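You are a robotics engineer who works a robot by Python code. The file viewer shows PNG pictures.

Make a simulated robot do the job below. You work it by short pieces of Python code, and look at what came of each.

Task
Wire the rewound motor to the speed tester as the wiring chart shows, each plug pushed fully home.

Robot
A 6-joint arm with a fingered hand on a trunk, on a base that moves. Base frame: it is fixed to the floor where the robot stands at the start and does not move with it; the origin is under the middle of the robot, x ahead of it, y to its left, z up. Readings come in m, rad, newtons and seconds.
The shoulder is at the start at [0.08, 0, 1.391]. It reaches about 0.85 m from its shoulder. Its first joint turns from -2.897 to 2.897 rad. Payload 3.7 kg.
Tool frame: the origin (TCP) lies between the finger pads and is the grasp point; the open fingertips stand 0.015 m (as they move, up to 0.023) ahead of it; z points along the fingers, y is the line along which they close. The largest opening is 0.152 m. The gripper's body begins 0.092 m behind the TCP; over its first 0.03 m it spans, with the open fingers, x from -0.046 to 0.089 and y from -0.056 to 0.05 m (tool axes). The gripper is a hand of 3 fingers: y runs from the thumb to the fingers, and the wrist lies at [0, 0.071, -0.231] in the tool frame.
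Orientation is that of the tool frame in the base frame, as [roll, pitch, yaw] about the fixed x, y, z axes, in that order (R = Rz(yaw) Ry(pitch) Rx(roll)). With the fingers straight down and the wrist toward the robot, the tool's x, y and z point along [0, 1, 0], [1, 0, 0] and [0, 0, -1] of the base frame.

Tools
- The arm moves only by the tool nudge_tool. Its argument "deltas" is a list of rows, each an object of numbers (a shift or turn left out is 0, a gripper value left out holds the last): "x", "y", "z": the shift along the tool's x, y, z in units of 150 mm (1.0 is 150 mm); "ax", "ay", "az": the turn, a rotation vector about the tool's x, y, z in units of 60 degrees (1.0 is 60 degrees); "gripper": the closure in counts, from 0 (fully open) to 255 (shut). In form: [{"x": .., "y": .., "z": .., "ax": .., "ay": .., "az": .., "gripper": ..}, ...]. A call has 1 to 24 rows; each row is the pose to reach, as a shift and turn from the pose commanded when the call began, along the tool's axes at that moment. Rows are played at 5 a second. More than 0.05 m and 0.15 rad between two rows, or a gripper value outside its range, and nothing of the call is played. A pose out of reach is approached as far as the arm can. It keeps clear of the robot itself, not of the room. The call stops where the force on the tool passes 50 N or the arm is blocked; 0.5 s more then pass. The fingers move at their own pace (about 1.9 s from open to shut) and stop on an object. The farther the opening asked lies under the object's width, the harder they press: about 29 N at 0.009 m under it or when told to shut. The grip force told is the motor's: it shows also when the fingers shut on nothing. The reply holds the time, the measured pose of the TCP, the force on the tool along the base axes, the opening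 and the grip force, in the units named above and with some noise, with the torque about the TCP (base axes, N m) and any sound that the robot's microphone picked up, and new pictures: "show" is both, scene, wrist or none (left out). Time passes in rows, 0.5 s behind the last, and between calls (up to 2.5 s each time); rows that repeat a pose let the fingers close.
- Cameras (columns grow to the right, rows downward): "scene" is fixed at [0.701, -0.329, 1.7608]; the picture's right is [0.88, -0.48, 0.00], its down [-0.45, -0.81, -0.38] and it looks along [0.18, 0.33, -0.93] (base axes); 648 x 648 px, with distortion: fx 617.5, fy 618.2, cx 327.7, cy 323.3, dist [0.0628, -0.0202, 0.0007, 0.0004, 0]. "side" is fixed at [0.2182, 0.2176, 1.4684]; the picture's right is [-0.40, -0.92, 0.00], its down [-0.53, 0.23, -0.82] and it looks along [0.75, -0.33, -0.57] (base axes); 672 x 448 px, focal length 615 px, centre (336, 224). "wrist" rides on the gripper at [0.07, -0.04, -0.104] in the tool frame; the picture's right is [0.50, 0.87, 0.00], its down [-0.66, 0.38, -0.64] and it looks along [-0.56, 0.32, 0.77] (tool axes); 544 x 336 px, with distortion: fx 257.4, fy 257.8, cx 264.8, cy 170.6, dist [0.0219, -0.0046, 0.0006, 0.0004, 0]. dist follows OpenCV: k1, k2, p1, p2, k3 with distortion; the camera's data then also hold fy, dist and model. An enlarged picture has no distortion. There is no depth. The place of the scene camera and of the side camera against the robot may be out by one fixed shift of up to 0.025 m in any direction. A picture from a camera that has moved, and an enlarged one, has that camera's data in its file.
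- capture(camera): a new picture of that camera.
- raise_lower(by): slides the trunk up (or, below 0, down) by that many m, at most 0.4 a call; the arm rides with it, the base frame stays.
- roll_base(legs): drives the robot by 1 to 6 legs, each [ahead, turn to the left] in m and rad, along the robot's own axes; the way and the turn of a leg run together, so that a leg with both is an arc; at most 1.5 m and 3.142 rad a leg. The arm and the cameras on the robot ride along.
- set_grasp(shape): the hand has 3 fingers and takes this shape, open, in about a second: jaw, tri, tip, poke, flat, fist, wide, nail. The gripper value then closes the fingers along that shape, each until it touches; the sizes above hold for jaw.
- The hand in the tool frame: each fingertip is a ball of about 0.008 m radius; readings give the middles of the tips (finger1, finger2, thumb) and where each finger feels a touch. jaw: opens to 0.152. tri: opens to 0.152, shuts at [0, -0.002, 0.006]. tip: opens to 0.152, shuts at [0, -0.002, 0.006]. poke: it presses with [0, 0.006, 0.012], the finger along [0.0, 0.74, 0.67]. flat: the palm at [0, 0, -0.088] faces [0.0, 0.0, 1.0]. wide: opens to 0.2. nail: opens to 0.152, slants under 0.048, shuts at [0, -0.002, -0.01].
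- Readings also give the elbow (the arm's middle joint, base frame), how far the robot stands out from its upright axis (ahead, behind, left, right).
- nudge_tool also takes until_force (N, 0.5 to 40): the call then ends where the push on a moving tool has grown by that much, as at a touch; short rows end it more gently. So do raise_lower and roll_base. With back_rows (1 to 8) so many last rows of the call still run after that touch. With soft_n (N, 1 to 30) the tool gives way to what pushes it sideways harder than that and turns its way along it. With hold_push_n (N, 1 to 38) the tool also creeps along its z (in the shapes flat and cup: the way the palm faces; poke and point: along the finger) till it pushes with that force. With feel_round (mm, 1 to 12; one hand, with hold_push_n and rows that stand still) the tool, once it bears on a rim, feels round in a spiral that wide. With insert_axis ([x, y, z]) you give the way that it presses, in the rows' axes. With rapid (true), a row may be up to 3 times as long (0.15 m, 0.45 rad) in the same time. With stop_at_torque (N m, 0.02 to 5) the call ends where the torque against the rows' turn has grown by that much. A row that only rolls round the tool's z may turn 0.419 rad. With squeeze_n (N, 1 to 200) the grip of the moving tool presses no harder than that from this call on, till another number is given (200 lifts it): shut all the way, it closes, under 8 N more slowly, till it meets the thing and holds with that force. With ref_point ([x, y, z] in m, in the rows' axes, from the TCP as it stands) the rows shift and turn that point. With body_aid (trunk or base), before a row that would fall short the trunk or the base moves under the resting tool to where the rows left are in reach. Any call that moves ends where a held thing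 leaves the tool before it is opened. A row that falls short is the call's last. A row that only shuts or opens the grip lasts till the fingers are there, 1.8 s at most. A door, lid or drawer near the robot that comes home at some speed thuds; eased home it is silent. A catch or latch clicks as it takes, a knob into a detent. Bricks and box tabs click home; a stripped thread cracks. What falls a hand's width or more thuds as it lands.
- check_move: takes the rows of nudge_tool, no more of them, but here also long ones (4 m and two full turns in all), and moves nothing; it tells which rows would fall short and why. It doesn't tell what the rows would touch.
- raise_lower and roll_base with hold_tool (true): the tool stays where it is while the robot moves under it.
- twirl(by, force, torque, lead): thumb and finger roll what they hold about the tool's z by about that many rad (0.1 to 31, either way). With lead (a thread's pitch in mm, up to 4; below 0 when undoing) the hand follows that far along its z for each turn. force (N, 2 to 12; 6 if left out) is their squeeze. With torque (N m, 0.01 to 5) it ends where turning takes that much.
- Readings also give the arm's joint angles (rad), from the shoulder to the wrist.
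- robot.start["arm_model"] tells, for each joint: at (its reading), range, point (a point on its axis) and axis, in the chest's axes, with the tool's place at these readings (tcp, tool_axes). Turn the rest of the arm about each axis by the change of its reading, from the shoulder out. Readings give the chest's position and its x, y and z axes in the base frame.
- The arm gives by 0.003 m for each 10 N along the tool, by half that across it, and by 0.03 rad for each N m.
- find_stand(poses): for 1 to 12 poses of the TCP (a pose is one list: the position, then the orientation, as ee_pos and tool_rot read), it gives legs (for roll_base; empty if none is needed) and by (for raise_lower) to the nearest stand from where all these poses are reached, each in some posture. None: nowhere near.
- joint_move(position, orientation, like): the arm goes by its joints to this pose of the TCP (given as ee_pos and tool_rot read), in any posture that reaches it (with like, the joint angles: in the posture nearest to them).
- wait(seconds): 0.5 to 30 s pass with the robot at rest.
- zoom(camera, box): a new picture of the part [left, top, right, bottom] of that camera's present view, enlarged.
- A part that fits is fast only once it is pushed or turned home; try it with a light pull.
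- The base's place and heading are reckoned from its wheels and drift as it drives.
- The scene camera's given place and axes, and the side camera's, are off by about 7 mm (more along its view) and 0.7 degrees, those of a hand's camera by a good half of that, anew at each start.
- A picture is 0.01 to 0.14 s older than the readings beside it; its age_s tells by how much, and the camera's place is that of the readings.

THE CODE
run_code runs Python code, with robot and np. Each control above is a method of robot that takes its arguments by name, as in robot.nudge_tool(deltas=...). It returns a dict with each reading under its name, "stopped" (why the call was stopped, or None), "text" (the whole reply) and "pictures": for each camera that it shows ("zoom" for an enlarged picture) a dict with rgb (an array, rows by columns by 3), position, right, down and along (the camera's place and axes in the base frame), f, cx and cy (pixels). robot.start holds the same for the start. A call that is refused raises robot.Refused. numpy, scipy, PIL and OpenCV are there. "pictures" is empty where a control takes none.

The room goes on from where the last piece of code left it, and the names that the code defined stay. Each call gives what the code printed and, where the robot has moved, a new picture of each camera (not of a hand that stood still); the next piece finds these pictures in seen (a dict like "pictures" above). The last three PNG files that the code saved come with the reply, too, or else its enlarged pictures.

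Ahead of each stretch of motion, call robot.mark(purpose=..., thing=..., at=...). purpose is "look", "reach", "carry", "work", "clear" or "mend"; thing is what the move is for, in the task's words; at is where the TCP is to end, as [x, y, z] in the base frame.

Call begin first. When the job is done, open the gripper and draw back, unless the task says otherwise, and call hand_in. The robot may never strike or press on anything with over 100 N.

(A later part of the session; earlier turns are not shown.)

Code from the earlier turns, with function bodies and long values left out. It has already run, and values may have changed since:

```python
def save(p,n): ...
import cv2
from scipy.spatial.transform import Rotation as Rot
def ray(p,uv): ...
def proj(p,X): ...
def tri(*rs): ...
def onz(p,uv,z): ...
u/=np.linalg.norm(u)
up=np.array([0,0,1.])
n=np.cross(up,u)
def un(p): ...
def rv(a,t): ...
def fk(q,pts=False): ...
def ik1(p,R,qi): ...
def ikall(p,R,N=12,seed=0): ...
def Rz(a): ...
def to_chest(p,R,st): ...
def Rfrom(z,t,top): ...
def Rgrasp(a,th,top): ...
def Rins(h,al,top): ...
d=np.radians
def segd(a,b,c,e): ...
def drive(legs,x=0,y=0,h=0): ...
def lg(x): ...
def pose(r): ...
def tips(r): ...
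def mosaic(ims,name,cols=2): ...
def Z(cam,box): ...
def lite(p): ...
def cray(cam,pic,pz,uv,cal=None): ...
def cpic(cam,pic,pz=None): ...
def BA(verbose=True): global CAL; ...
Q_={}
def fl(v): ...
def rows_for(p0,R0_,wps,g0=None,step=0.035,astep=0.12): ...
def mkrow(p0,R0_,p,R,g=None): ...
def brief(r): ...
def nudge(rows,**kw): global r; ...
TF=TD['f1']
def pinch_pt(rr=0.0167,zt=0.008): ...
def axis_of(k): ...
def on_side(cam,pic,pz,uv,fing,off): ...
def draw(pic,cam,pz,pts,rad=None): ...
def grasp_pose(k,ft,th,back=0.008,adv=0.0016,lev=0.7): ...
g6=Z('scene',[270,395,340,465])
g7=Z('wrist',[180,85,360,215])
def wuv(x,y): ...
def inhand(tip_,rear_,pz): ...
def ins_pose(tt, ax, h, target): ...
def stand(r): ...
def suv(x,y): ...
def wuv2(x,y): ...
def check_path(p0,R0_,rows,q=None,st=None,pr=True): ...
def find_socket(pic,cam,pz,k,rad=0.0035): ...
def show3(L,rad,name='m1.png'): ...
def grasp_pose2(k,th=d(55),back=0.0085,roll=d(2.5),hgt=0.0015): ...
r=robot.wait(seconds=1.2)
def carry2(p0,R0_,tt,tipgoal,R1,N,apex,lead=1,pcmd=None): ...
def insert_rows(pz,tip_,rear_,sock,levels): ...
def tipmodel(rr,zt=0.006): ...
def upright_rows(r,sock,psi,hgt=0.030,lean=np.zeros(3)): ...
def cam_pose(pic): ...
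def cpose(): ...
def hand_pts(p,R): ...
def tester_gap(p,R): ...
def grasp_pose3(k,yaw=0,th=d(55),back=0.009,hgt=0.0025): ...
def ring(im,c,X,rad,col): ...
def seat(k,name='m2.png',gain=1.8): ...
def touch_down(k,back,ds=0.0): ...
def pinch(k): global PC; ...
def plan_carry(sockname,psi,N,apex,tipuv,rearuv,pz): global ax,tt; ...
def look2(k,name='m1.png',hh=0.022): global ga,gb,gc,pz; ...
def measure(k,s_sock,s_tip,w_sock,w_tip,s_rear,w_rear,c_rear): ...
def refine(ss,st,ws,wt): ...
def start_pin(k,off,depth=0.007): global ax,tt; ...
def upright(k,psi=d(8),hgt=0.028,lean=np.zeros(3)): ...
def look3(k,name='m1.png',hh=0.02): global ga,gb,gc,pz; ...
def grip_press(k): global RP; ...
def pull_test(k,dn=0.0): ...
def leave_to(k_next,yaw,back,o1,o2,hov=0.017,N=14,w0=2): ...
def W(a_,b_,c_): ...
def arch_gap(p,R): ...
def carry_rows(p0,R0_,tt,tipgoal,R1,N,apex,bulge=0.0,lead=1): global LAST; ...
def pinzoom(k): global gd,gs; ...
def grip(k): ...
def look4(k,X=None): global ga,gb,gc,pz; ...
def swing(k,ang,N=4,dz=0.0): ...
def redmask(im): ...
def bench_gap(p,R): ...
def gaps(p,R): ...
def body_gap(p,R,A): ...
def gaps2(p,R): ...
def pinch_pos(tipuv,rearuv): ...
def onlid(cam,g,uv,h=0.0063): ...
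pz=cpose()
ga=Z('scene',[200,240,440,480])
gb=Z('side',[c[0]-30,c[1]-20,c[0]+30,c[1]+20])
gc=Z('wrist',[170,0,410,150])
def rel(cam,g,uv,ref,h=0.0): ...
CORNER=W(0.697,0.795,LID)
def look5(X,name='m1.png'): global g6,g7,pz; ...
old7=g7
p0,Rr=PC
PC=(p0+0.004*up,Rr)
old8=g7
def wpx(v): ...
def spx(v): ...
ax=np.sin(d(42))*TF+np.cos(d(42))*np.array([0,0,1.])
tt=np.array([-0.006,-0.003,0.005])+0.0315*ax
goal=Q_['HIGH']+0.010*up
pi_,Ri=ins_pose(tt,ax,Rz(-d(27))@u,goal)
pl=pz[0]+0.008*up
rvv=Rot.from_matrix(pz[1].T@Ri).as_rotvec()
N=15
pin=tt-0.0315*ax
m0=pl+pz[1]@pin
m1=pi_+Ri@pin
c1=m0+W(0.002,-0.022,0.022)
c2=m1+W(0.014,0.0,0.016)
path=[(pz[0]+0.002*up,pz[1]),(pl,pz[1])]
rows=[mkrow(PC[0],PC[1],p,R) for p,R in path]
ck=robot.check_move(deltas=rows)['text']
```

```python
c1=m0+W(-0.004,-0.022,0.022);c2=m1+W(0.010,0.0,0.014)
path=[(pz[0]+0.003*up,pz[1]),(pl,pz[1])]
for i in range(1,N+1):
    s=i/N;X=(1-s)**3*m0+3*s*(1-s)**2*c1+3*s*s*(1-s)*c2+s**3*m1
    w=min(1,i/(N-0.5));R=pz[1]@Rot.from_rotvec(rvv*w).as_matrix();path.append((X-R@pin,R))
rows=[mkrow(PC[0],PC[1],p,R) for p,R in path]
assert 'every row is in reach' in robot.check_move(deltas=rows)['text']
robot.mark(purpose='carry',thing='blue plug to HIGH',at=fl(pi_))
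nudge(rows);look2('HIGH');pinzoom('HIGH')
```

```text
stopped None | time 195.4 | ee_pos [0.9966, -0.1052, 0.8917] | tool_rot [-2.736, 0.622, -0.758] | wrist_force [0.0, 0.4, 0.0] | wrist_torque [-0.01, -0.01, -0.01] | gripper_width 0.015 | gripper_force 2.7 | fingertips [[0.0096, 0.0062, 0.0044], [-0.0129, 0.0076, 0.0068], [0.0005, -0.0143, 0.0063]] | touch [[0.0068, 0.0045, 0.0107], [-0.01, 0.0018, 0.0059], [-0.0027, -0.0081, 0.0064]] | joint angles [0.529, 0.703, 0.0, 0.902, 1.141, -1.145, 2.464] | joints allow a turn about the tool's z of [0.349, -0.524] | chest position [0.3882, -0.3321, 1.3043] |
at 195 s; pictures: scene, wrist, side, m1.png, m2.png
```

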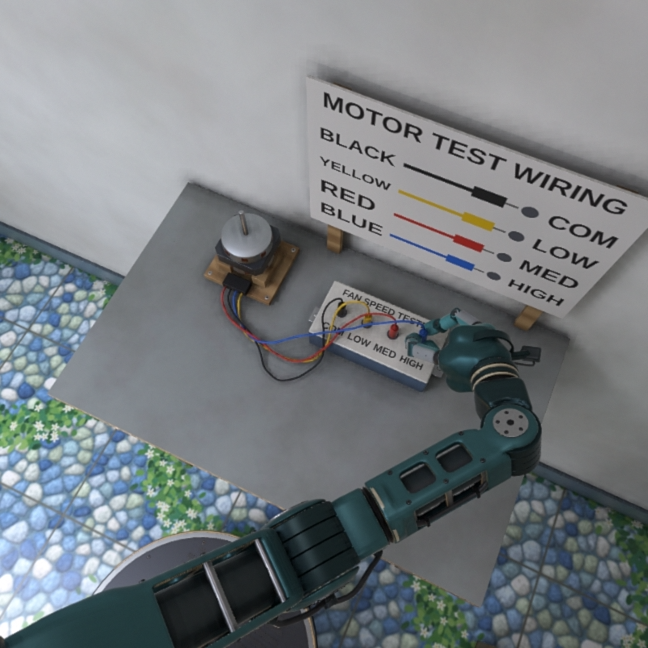

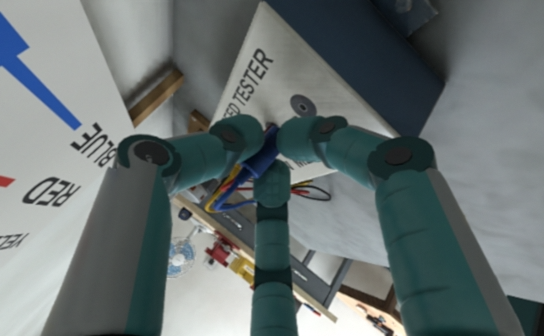

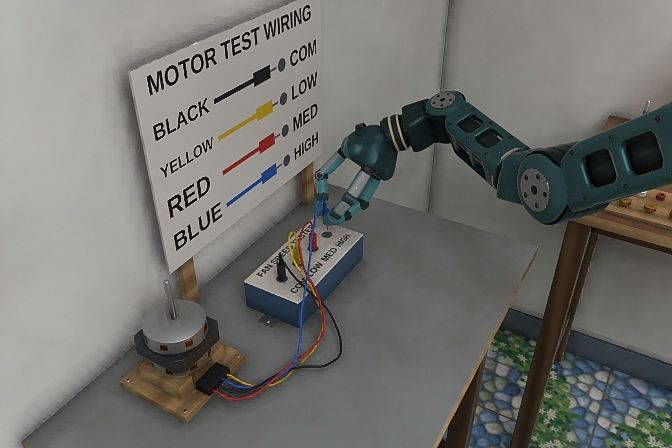

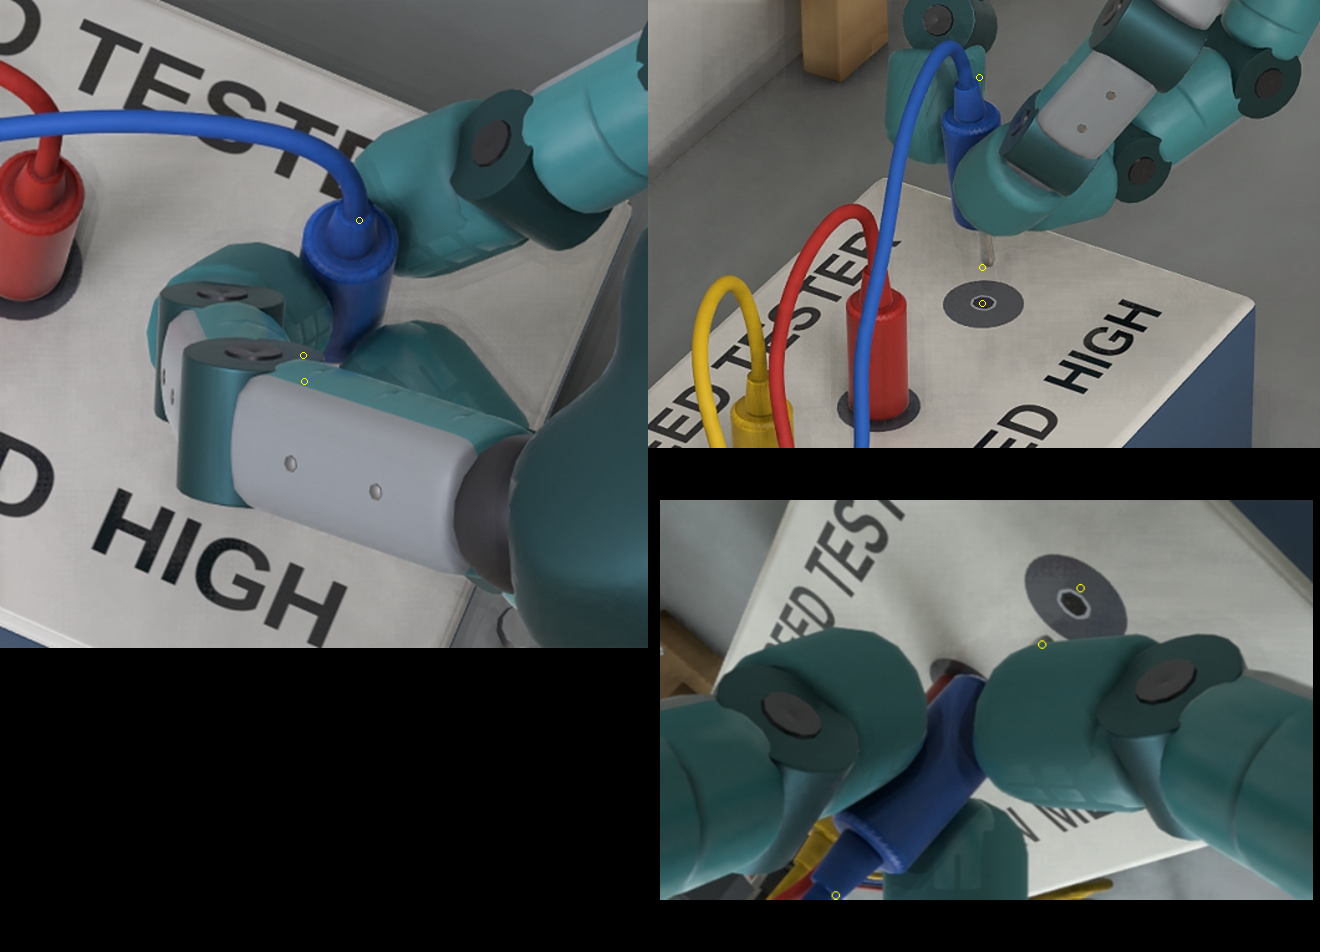

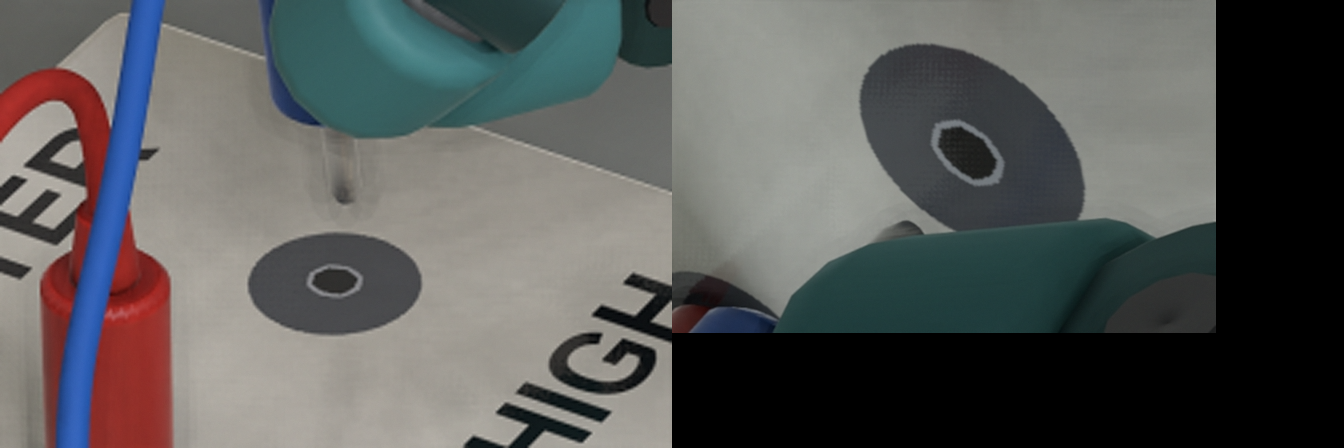

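```python
sock,tip_,rear_=measure('HIGH',(983,303),(988,266),(1074,604),(1046,638),(966,84),(826,890),(353,214))
off=refine((335,282),(344,200),(967,152),(912,225))
tp=sock+off;rr_=tp+(rear_-tip_);inhand(tp,rr_,pz)
rows,pe,R1=insert_rows(pz,tp,rr_,sock,[0.005,0.0,-0.003,-0.005])
for z in (0,-0.003,-0.005,-0.007): print(z,round(float(tester_gap(pe+z*up,R1)),4),round(float(tester_gap(sock+z*up-pz[1]@(pz[1].T@(tp-pz[0])),pz[1])),4))
check_path(pz[0],pz[1],rows)
```

```text
sock [-0.0017 -0.001   0.0015] [np.float64(8.699497667771158e-05), np.float64(8.699497667775392e-05)]
tip-sock [0.0019 0.0001 0.009 ] [np.float64(0.00035333129926002607), np.float64(0.0003533312992601565)]
rear-tip A [-0.0048  0.0018  0.0499] [np.float64(0.0001265992758030205), np.float64(0.00012659927580318134)]
rear-tip B [-0.0046  0.0016  0.0499] [np.float64(0.0005277911352718137), np.float64(0.0005277911352720599)]
refined [0.0022 0.0002 0.009 ] [np.float64(0.00015464092870258765), np.float64(0.00015464092870272423)]
tip in tool [0.0141 0.0075 0.0275] axis [0.6492 0.3488 0.6759] alpha 47.47629607785935
0 0.0027 0.0046
-0.003 -0.0003 0.0016
-0.005 -0.0023 -0.0004
-0.007 -0.0043 -0.0024
0 [0.6712 0.7428 0.888 ] [ 0.56  0.74  0.    0.76  1.28 -1.14  2.37] 0.0 cam [0.8198 0.7642 0.9324]
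3 [0.6712 0.7428 0.878 ] [ 0.56  0.75  0.    0.69  1.3  -1.13  2.31] 0.0 cam [0.8198 0.7642 0.9224]
max cam n 0.764
at 195 s; pictures: none, as the robot has not moved
```

```python
rear_true=rear_.copy();rear_=tip_+W(-0.002,0.0017,0.05)
start_pin('HIGH',off,depth=0.0062);pinzoom('HIGH')
```

```text
tip in tool [0.0141 0.0075 0.0275] axis [0.609  0.3533 0.7102] alpha 44.75206750972572
stopped None | time 197.2 | ee_pos [0.9962, -0.1048, 0.8777] | tool_rot [-2.68, 0.655, -0.724] | wrist_force [0.0, 0.1, 2.6] | wrist_torque [0.04, 0.0, -0.02] | gripper_width 0.0151 | gripper_force 2.9 | fingertips [[0.0096, 0.0062, 0.0044], [-0.0124, 0.0079, 0.0049], [0.0005, -0.0143, 0.0063]] | touch [None, [-0.0098, 0.0021, 0.0055], [-0.0026, -0.0076, 0.0056]] | joint angles [0.545, 0.716, 0.0, 0.78, 1.248, -1.119, 2.342] | joints allow a turn about the tool's z of [0.349, -0.349] | chest position [0.3875, -0.333, 1.3041] |
at 197 s; pictures: scene, wrist, side, m1.png, m2.png
```

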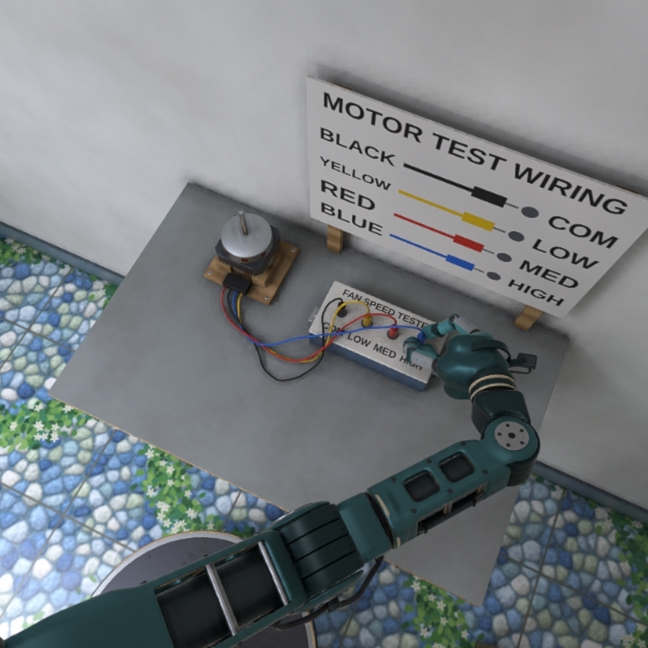

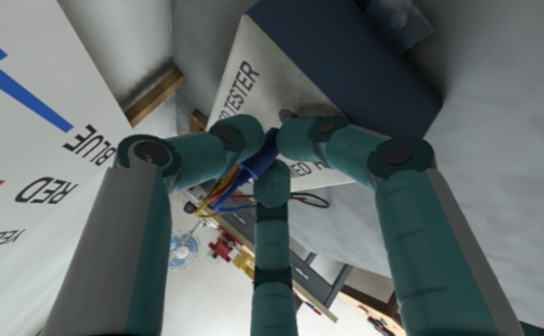

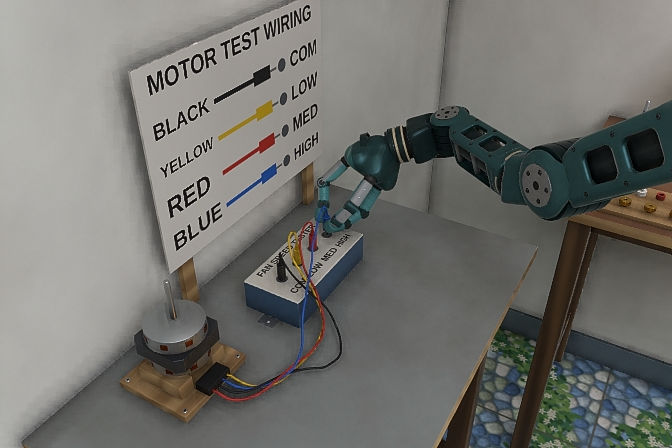

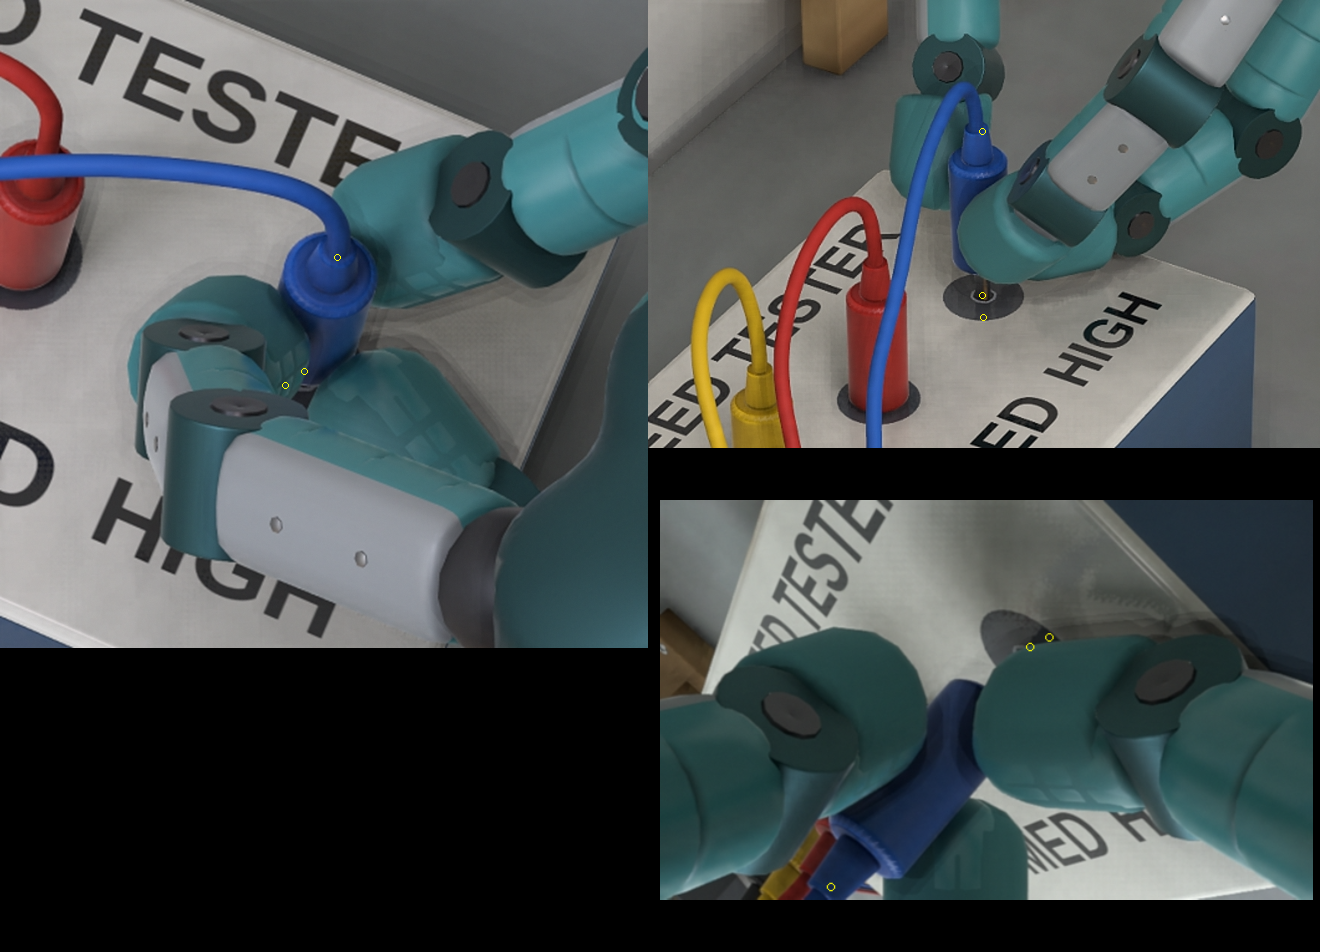

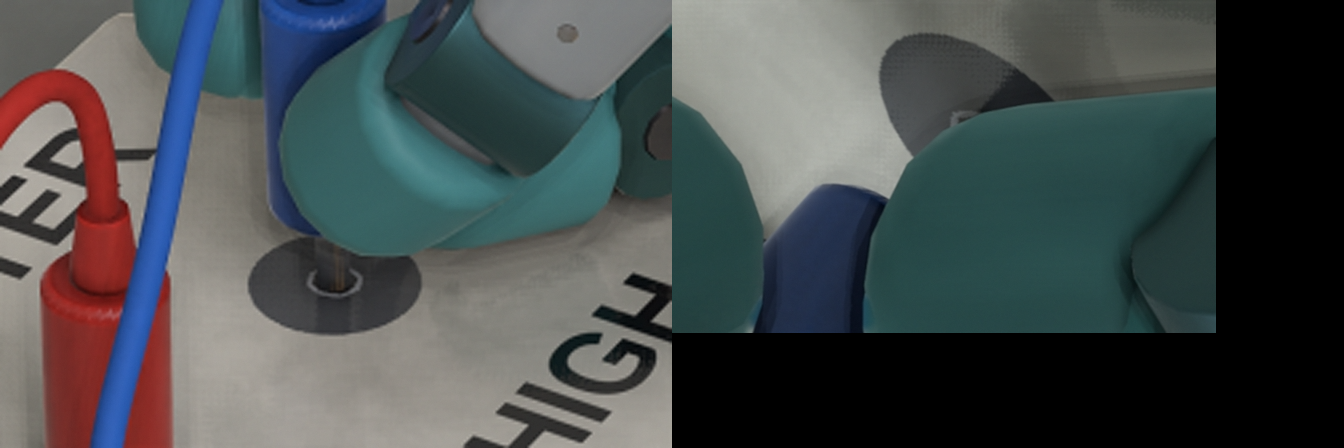

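```python
rb,e=tri(cray('side',gb,pz,suv(976,132)),cray('scene',ga,pz,(337,250)));lean=rb-Q_['HIGH'];print('rear over socket',un(lean),e)
sh=-lean*0.62;sh[2]=0;print('shift',un(sh))
k='HIGH';p0,Rr=cpose();F=np.array(r['fingertips']);mt=(F[1]+F[2])/2
dn=Rr.T@(-up);w=np.cross([0,0,1],dn);w/=np.linalg.norm(w);al=np.arccos(dn[2]);print('alpha',np.degrees(al),'axis',w)
ang=al-d(7);mid=p0+Rr@mt;rows=[];N=7;path=[]
for i in range(1,N+1):
    s=i/N;s=0.6*s+0.4*(3*s*s-2*s**3);R=Rr@Rot.from_rotvec(w*ang*s).as_matrix()
    path.append((mid+sh*s-0.001*s*up-R@mt,R));rows.append(mkrow(p0,Rr,*path[-1]))
print([gaps2(p,R)[:2] for p,R in path])
mx=check_path(p0,Rr,rows);ck=robot.check_move(deltas=rows)['text'];print(ck)
assert mx<0.84 and 'every row is in reach' in ck and np.linalg.norm(sh)<0.003
robot.mark(purpose='work',thing='blue plug into HIGH',at=fl(path[-1][0]))
nudge(rows);look3(k);pinzoom(k)
```

```text
rear over socket [-0.0022 -0.      0.0451] [np.float64(0.00010857022481876739), np.float64(0.00010857022481902203)]
shift [0.0013 0.     0.    ]
alpha 44.709183096734044 axis [-0.5023  0.8647  0.    ]
[[20, 32], [20, 31], [20, 29], [20, 28], [19, 26], [19, 24], [18, 22]]
0 [0.6697 0.7424 0.878 ] [ 0.52  0.69  0.    0.89  1.14 -1.12  2.42] 0.0 cam [0.8122 0.7655 0.9387]
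3 [0.67   0.7426 0.8802] [ 0.41  0.66  0.    1.12  0.73 -1.17  2.63] 0.0 cam [0.7906 0.7768 0.974 ]
6 [0.6697 0.743  0.882 ] [ 0.3   0.68  0.    1.2   0.41 -1.22  2.72] 0.0 cam [0.7647 0.7902 0.9971]
max cam n 0.79
every row is in reach
fingertips at the last pose, as now bent (base frame): [[0.997, -0.115, 0.875], [0.981, -0.098, 0.877], [1.006, -0.094, 0.875]]
stopped None | time 198.9 | ee_pos [0.9953, -0.1036, 0.8801] | tool_rot [-3.081, 0.104, -0.885] | wrist_force [-0.2, -0.2, 0.4] | wrist_torque [0.01, 0.01, 0.01] | gripper_width 0.0155 | gripper_force 2.7 | fingertips [[0.0096, 0.0062, 0.0044], [-0.0129, 0.0071, 0.0046], [0.0005, -0.0143, 0.0063]] | touch [None, [-0.0106, 0.0015, 0.0055], [-0.0031, -0.0076, 0.0059]] | joint angles [0.297, 0.677, 0.0, 1.196, 0.405, -1.218, 2.721] | joints allow a turn about the tool's z of [0.175, -1.047] | chest position [0.3877, -0.3325, 1.305] | 
tips [array([ 0.0145, -0.0095,  0.0235]), array([-0.0078, -0.0116,  0.0256]), array([0.0042, 0.0106, 0.0238])] centre [ 0.0036 -0.0035  0.0243]
at 199 s; pictures: scene, wrist, side, m1.png, m2.png
```

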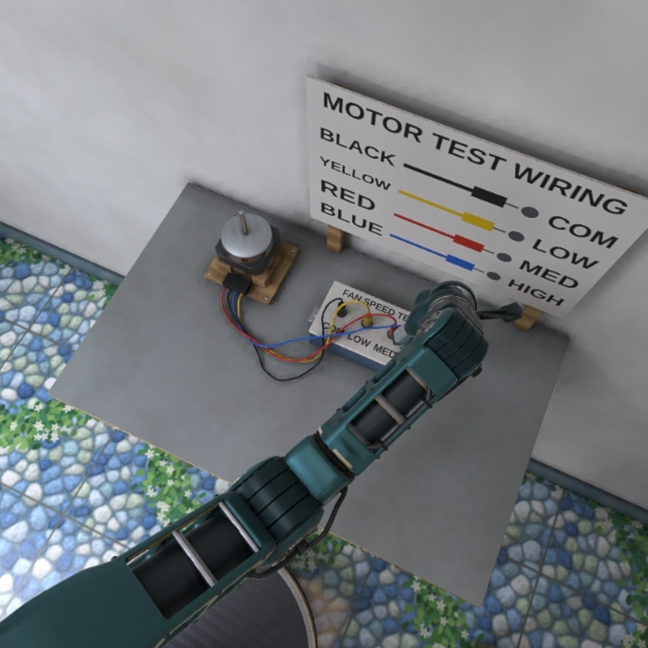

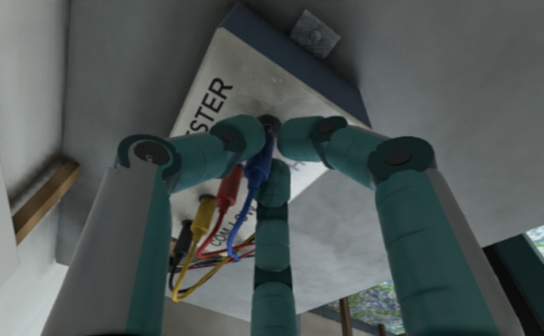

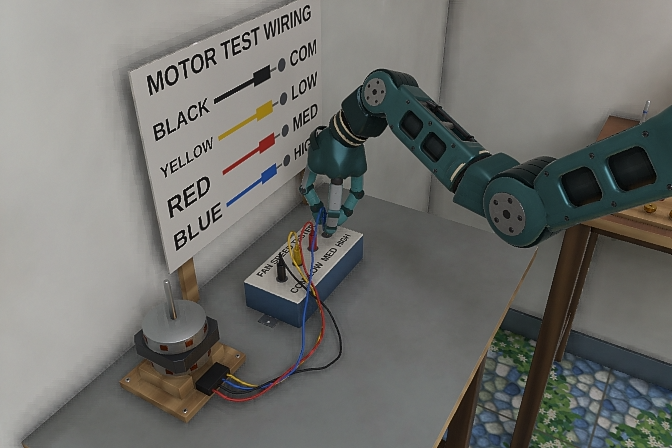

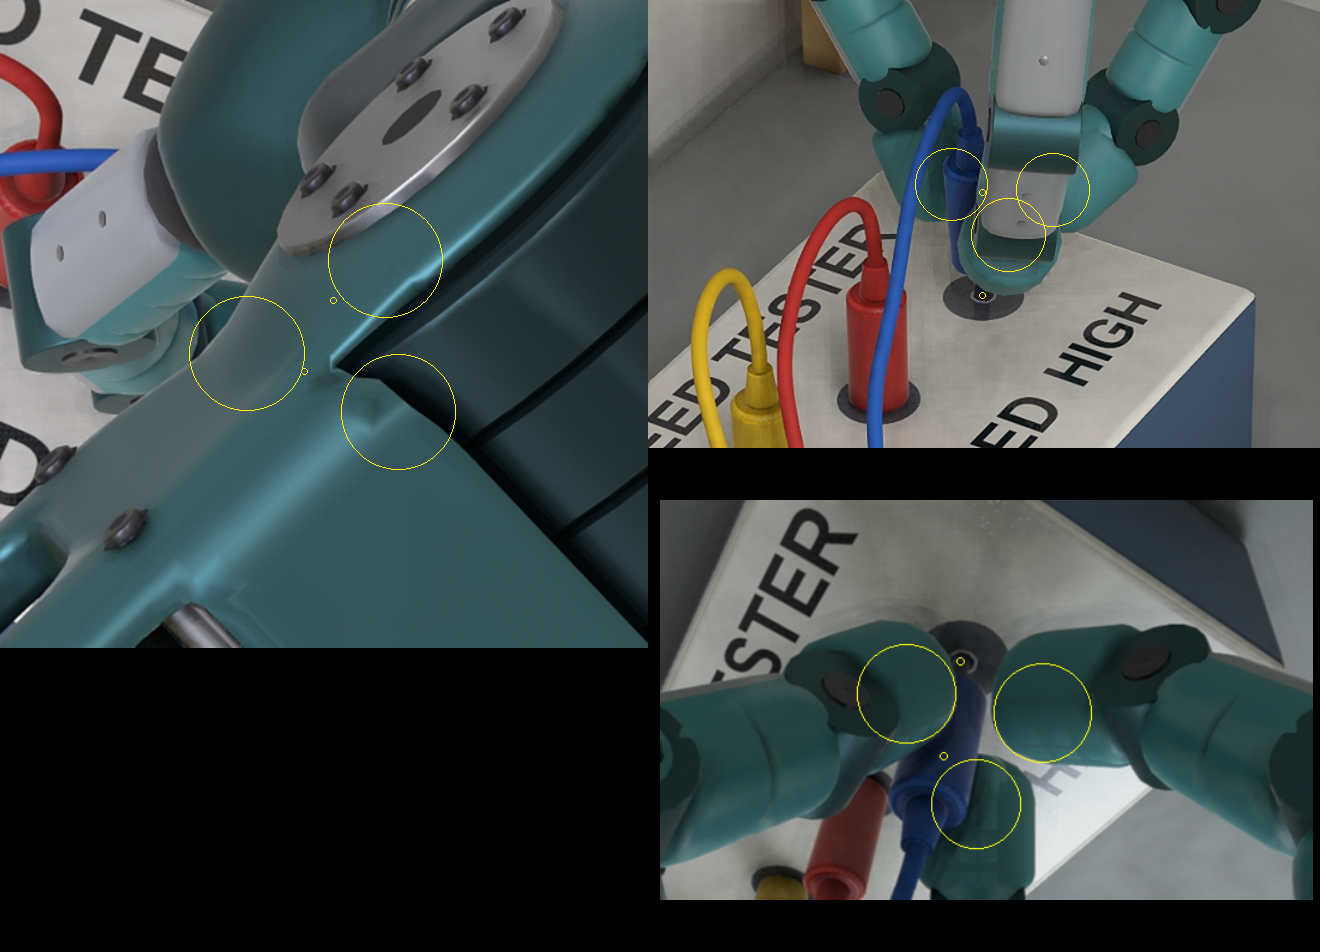

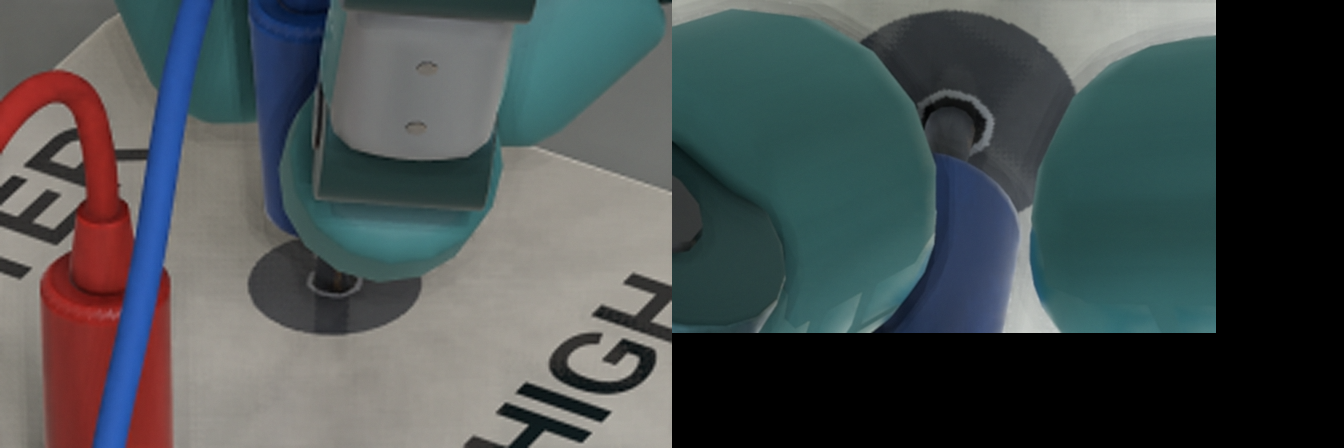

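```python
s_,_=tri(cray('side',gb,pz,suv(983,296)),cray('wrist',gc,pz,wuv2(964,664)))
rb,e=tri(cray('side',gb,pz,suv(970,134)),cray('wrist',gc,pz,wuv2(918,846)));lean=rb-s_;print('rear over socket',un(lean),e)
p0,Rr=cpose();tdir=Rr@TF;tdir[2]=0
sh=-lean*0.55;sh[2]=0;sh=sh-0.0008*tdir;print('shift',un(sh));assert np.linalg.norm(sh)<0.003
rows=[mkrow(p0,Rr,p0-dz*up+s*sh,Rr,g) for dz,s,g in [(0.0008,0.6,248),(0.0015,1,248),(0.0022,1,248),(0.003,1,248)]]
nudge(rows,squeeze_n=16);look3('HIGH');pinzoom('HIGH');print('force',un(np.array(r['wrist_force'])))
```

```text
rear over socket [-0.0038  0.0006  0.0454] [np.float64(0.00032902308180098386), np.float64(0.0003290230818009721)]
shift [0.0014 0.     0.    ]
stopped None | time 200.2 | ee_pos [0.9967, -0.1051, 0.8792] | tool_rot [-3.078, 0.108, -0.883] | wrist_force [0.1, 1.1, 3.3] | wrist_torque [0.04, 0.03, 0.02] | gripper_width 0.0126 | gripper_force 16.9 | fingertips [[0.0036, 0.0021, 0.0015], [-0.0119, 0.0066, 0.0051], [0.0, -0.011, 0.0048]] | touch [[-0.0017, -0.0013, 0.0016], [-0.0095, 0.0022, 0.0051], [-0.0029, -0.0076, 0.0052]] | joint angles [0.302, 0.679, 0.0, 1.183, 0.412, -1.21, 2.712] | joints allow a turn about the tool's z of [0.175, -1.047] | chest position [0.3873, -0.3328, 1.3051] | 
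tips [array([ 0.0086, -0.0067,  0.026 ]), array([-0.007 , -0.0118,  0.0238]), array([0.004 , 0.0064, 0.0239])] centre [ 0.0019 -0.0041  0.0246]
force [-0.8295  0.7293  3.3   ]
at 200 s; pictures: scene, wrist, side, m1.png, m2.png
```

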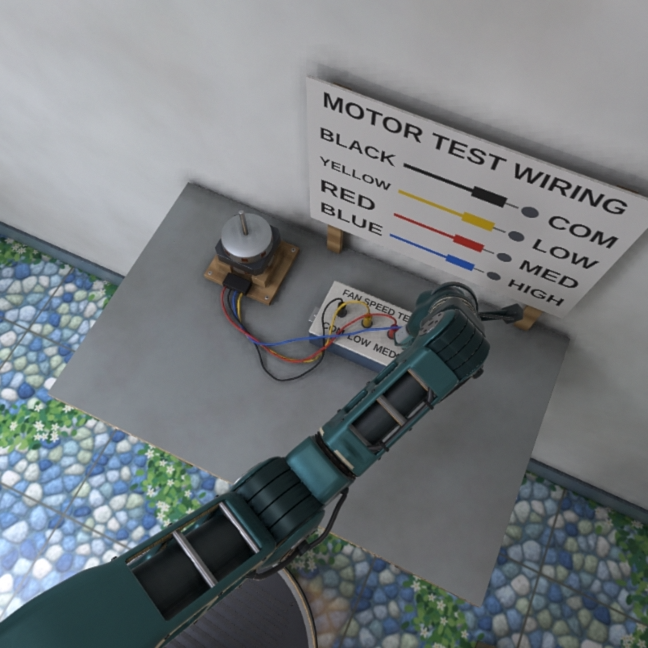

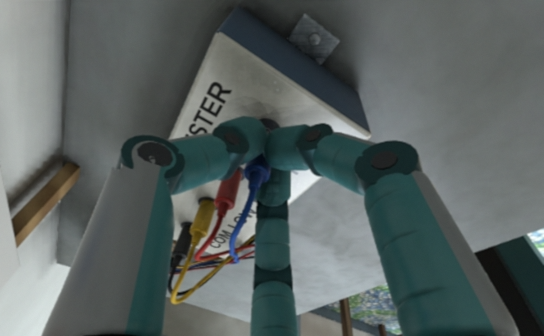

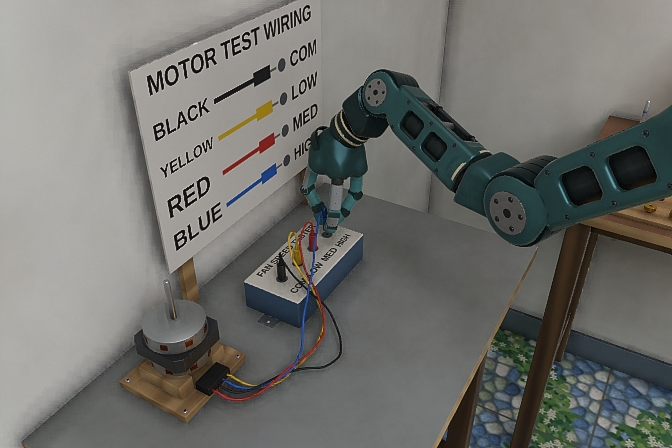

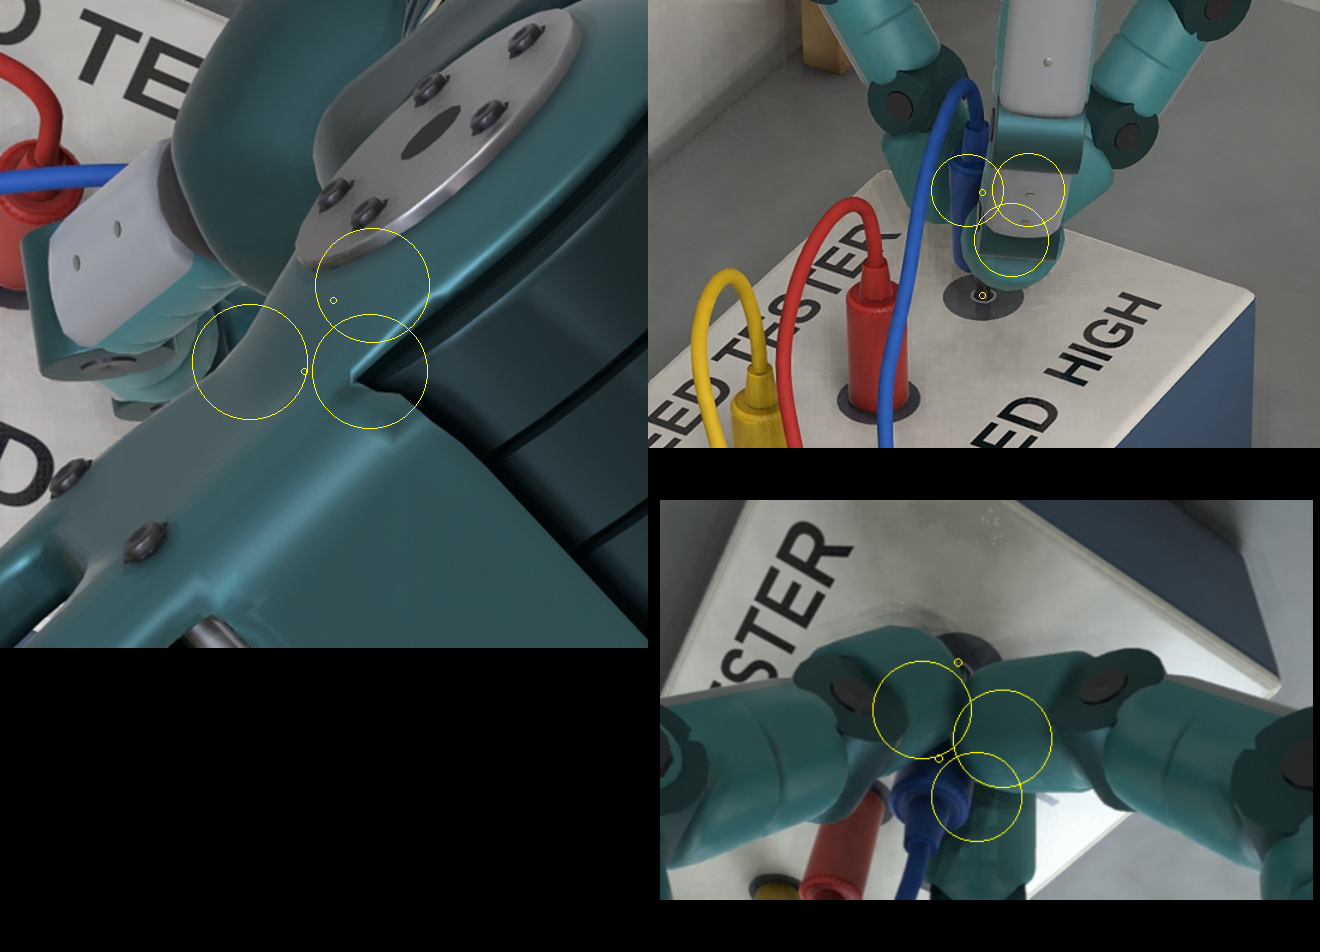

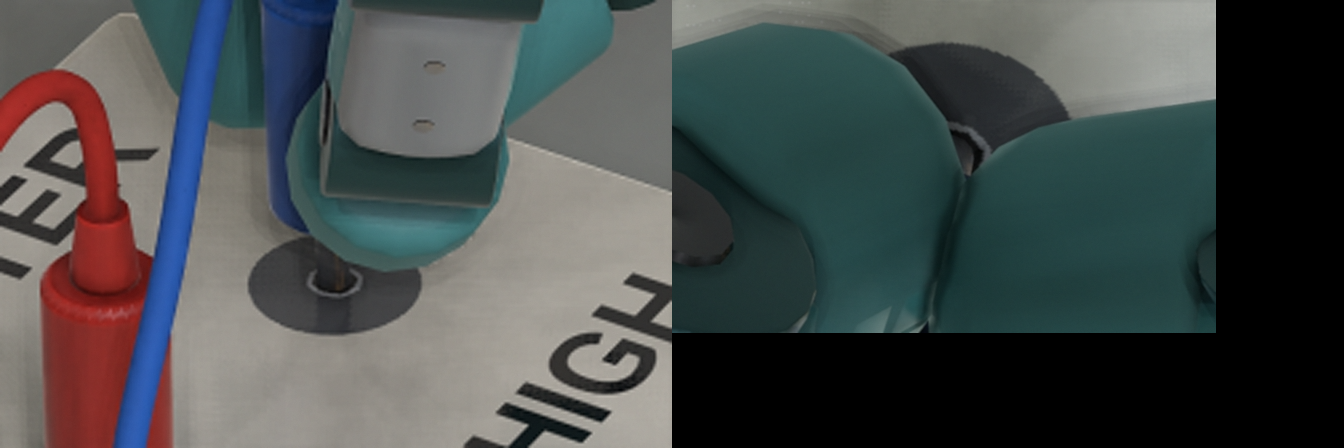

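```python
p0,Rr=cpose()
rows=[mkrow(p0,Rr,p0-dz*up-0.12*dz*n+0.0005*min(1,dz/0.004)*u,Rr) for dz in np.linspace(0.0025,0.0165,7)]
robot.mark(purpose='work',thing='blue plug into HIGH',at=fl(p0-0.011*up))
nudge(rows,until_force=16);look3('HIGH');pinzoom('HIGH');print('went',un(pz[0]-p0),'force',un(np.array(r['wrist_force'])))
```

```text
stopped None | time 202.1 | ee_pos [0.996, -0.1065, 0.8682] | tool_rot [-3.065, 0.107, -0.883] | wrist_force [0.4, 1.9, 12.1] | wrist_torque [0.12, 0.0, 0.0] | gripper_width 0.0126 | gripper_force 16.9 | fingertips [[0.0036, 0.0021, 0.0015], [-0.0112, 0.0049, 0.0045], [0.0, -0.011, 0.0048]] | touch [[-0.0015, -0.0012, 0.0017], [-0.009, 0.0021, 0.0038], [-0.0023, -0.0076, 0.005]] | joint angles [0.305, 0.667, 0.0, 1.159, 0.426, -1.169, 2.69] | joints allow a turn about the tool's z of [0.175, -1.047] | chest position [0.3859, -0.3334, 1.3047] | heard snap | 
tips [array([ 0.0106, -0.007 ,  0.0151]), array([-0.0043, -0.0104,  0.0135]), array([0.006 , 0.0061, 0.0132])] centre [ 0.0041 -0.0038  0.014 ]
went [ 0.002  -0.0003 -0.0108] force [-1.2988  1.4433 12.1   ]
at 202 s; pictures: scene, wrist, side, m1.png, m2.png
```

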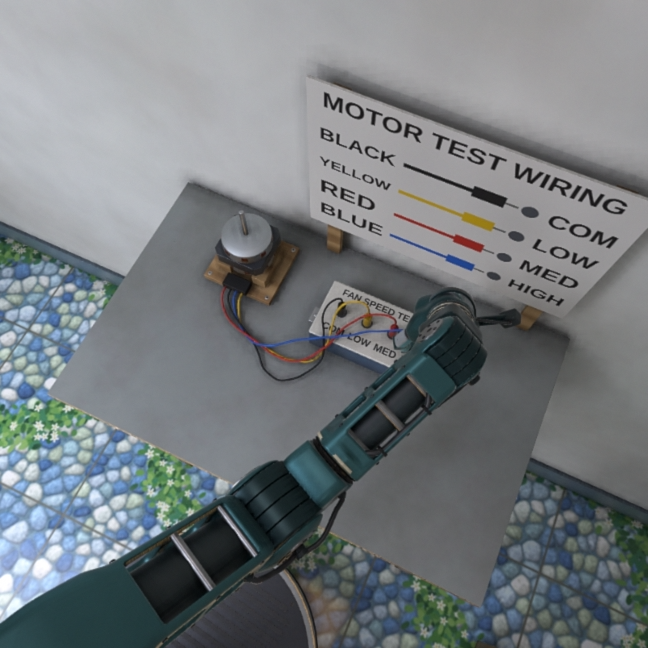

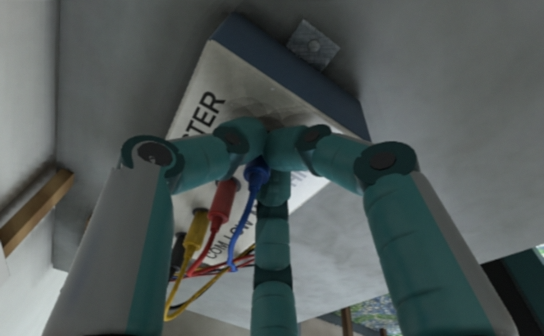

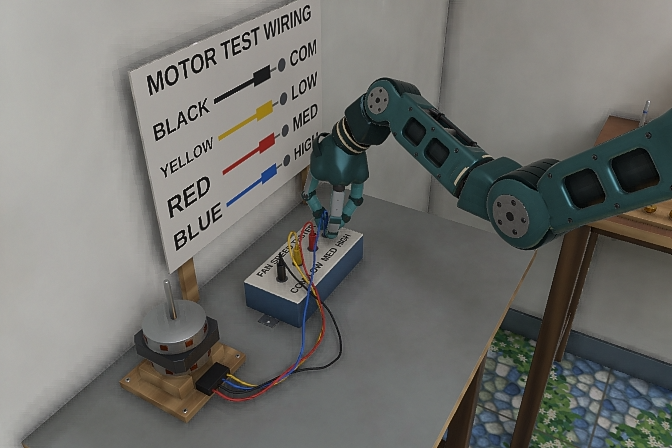

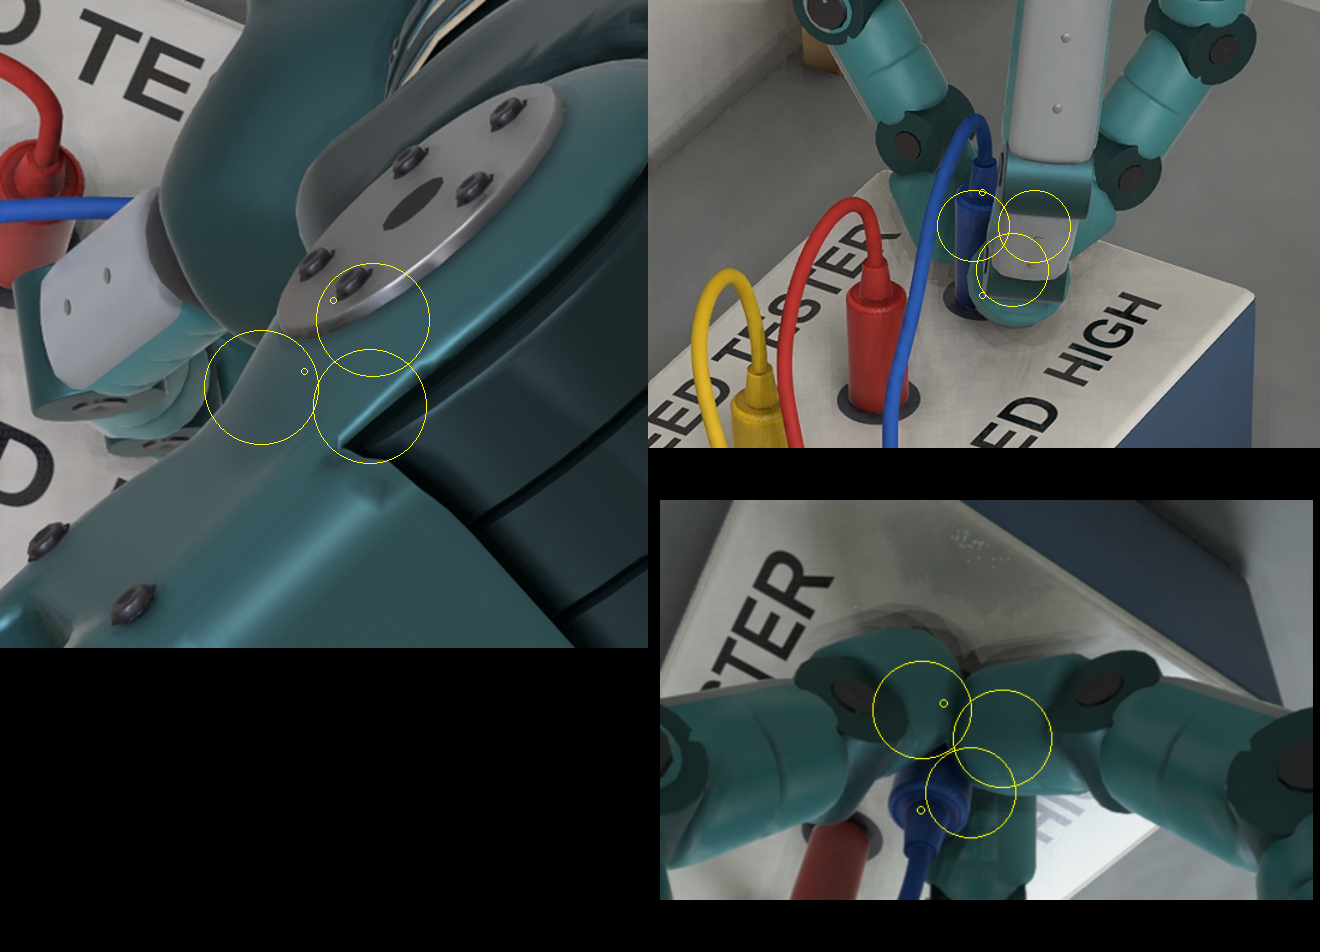

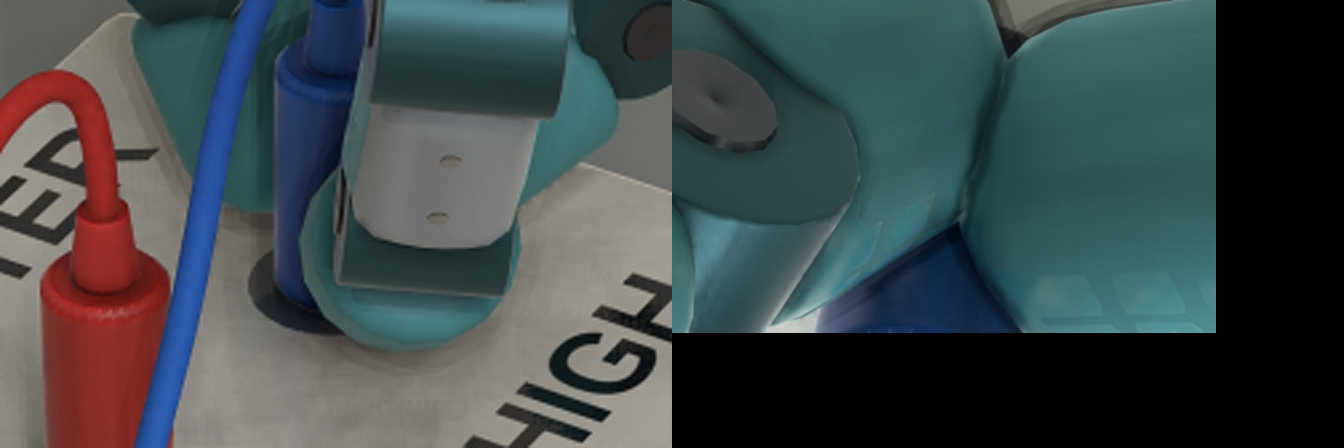

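```python
p0,Rr=cpose();top=0.0102
robot.mark(purpose='work',thing='blue plug, light pull',at=fl(p0+0.002*up))
rows=[mkrow(p0,Rr,p0+top*s*up+0.0008*min(1,s/0.7)*n,Rr) for s in(0.3,0.6,0.8,0.92,1)]
nudge(rows);look3('HIGH');pinzoom('HIGH');print('went',un(pz[0]-p0),'force',un(np.array(r['wrist_force'])))
```

```text
stopped None | time 203.6 | ee_pos [0.9968, -0.1066, 0.8705] | tool_rot [-3.08, 0.107, -0.883] | wrist_force [1.3, 2.5, -1.9] | wrist_torque [0.01, -0.03, -0.07] | gripper_width 0.0128 | gripper_force 16.1 | fingertips [[0.0036, 0.0021, 0.0015], [-0.0112, 0.0075, 0.0046], [0.0, -0.011, 0.0048]] | touch [[-0.0018, -0.0007, 0.002], [-0.0093, 0.0024, 0.005], [-0.0015, -0.008, 0.0052]] | joint angles [0.304, 0.67, 0.0, 1.169, 0.417, -1.19, 2.702] | joints allow a turn about the tool's z of [0.175, -1.047] | chest position [0.3896, -0.3333, 1.3051] | 
tips [array([ 0.0102, -0.0078,  0.0165]), array([-0.0046, -0.0139,  0.0147]), array([0.0056, 0.0052, 0.0144])] centre [ 0.0037 -0.0055  0.0152]
went [-0.0004 -0.0008  0.0014] force [-1.2528  2.524  -1.9   ]
at 204 s; pictures: scene, wrist, side, m1.png, m2.png
```

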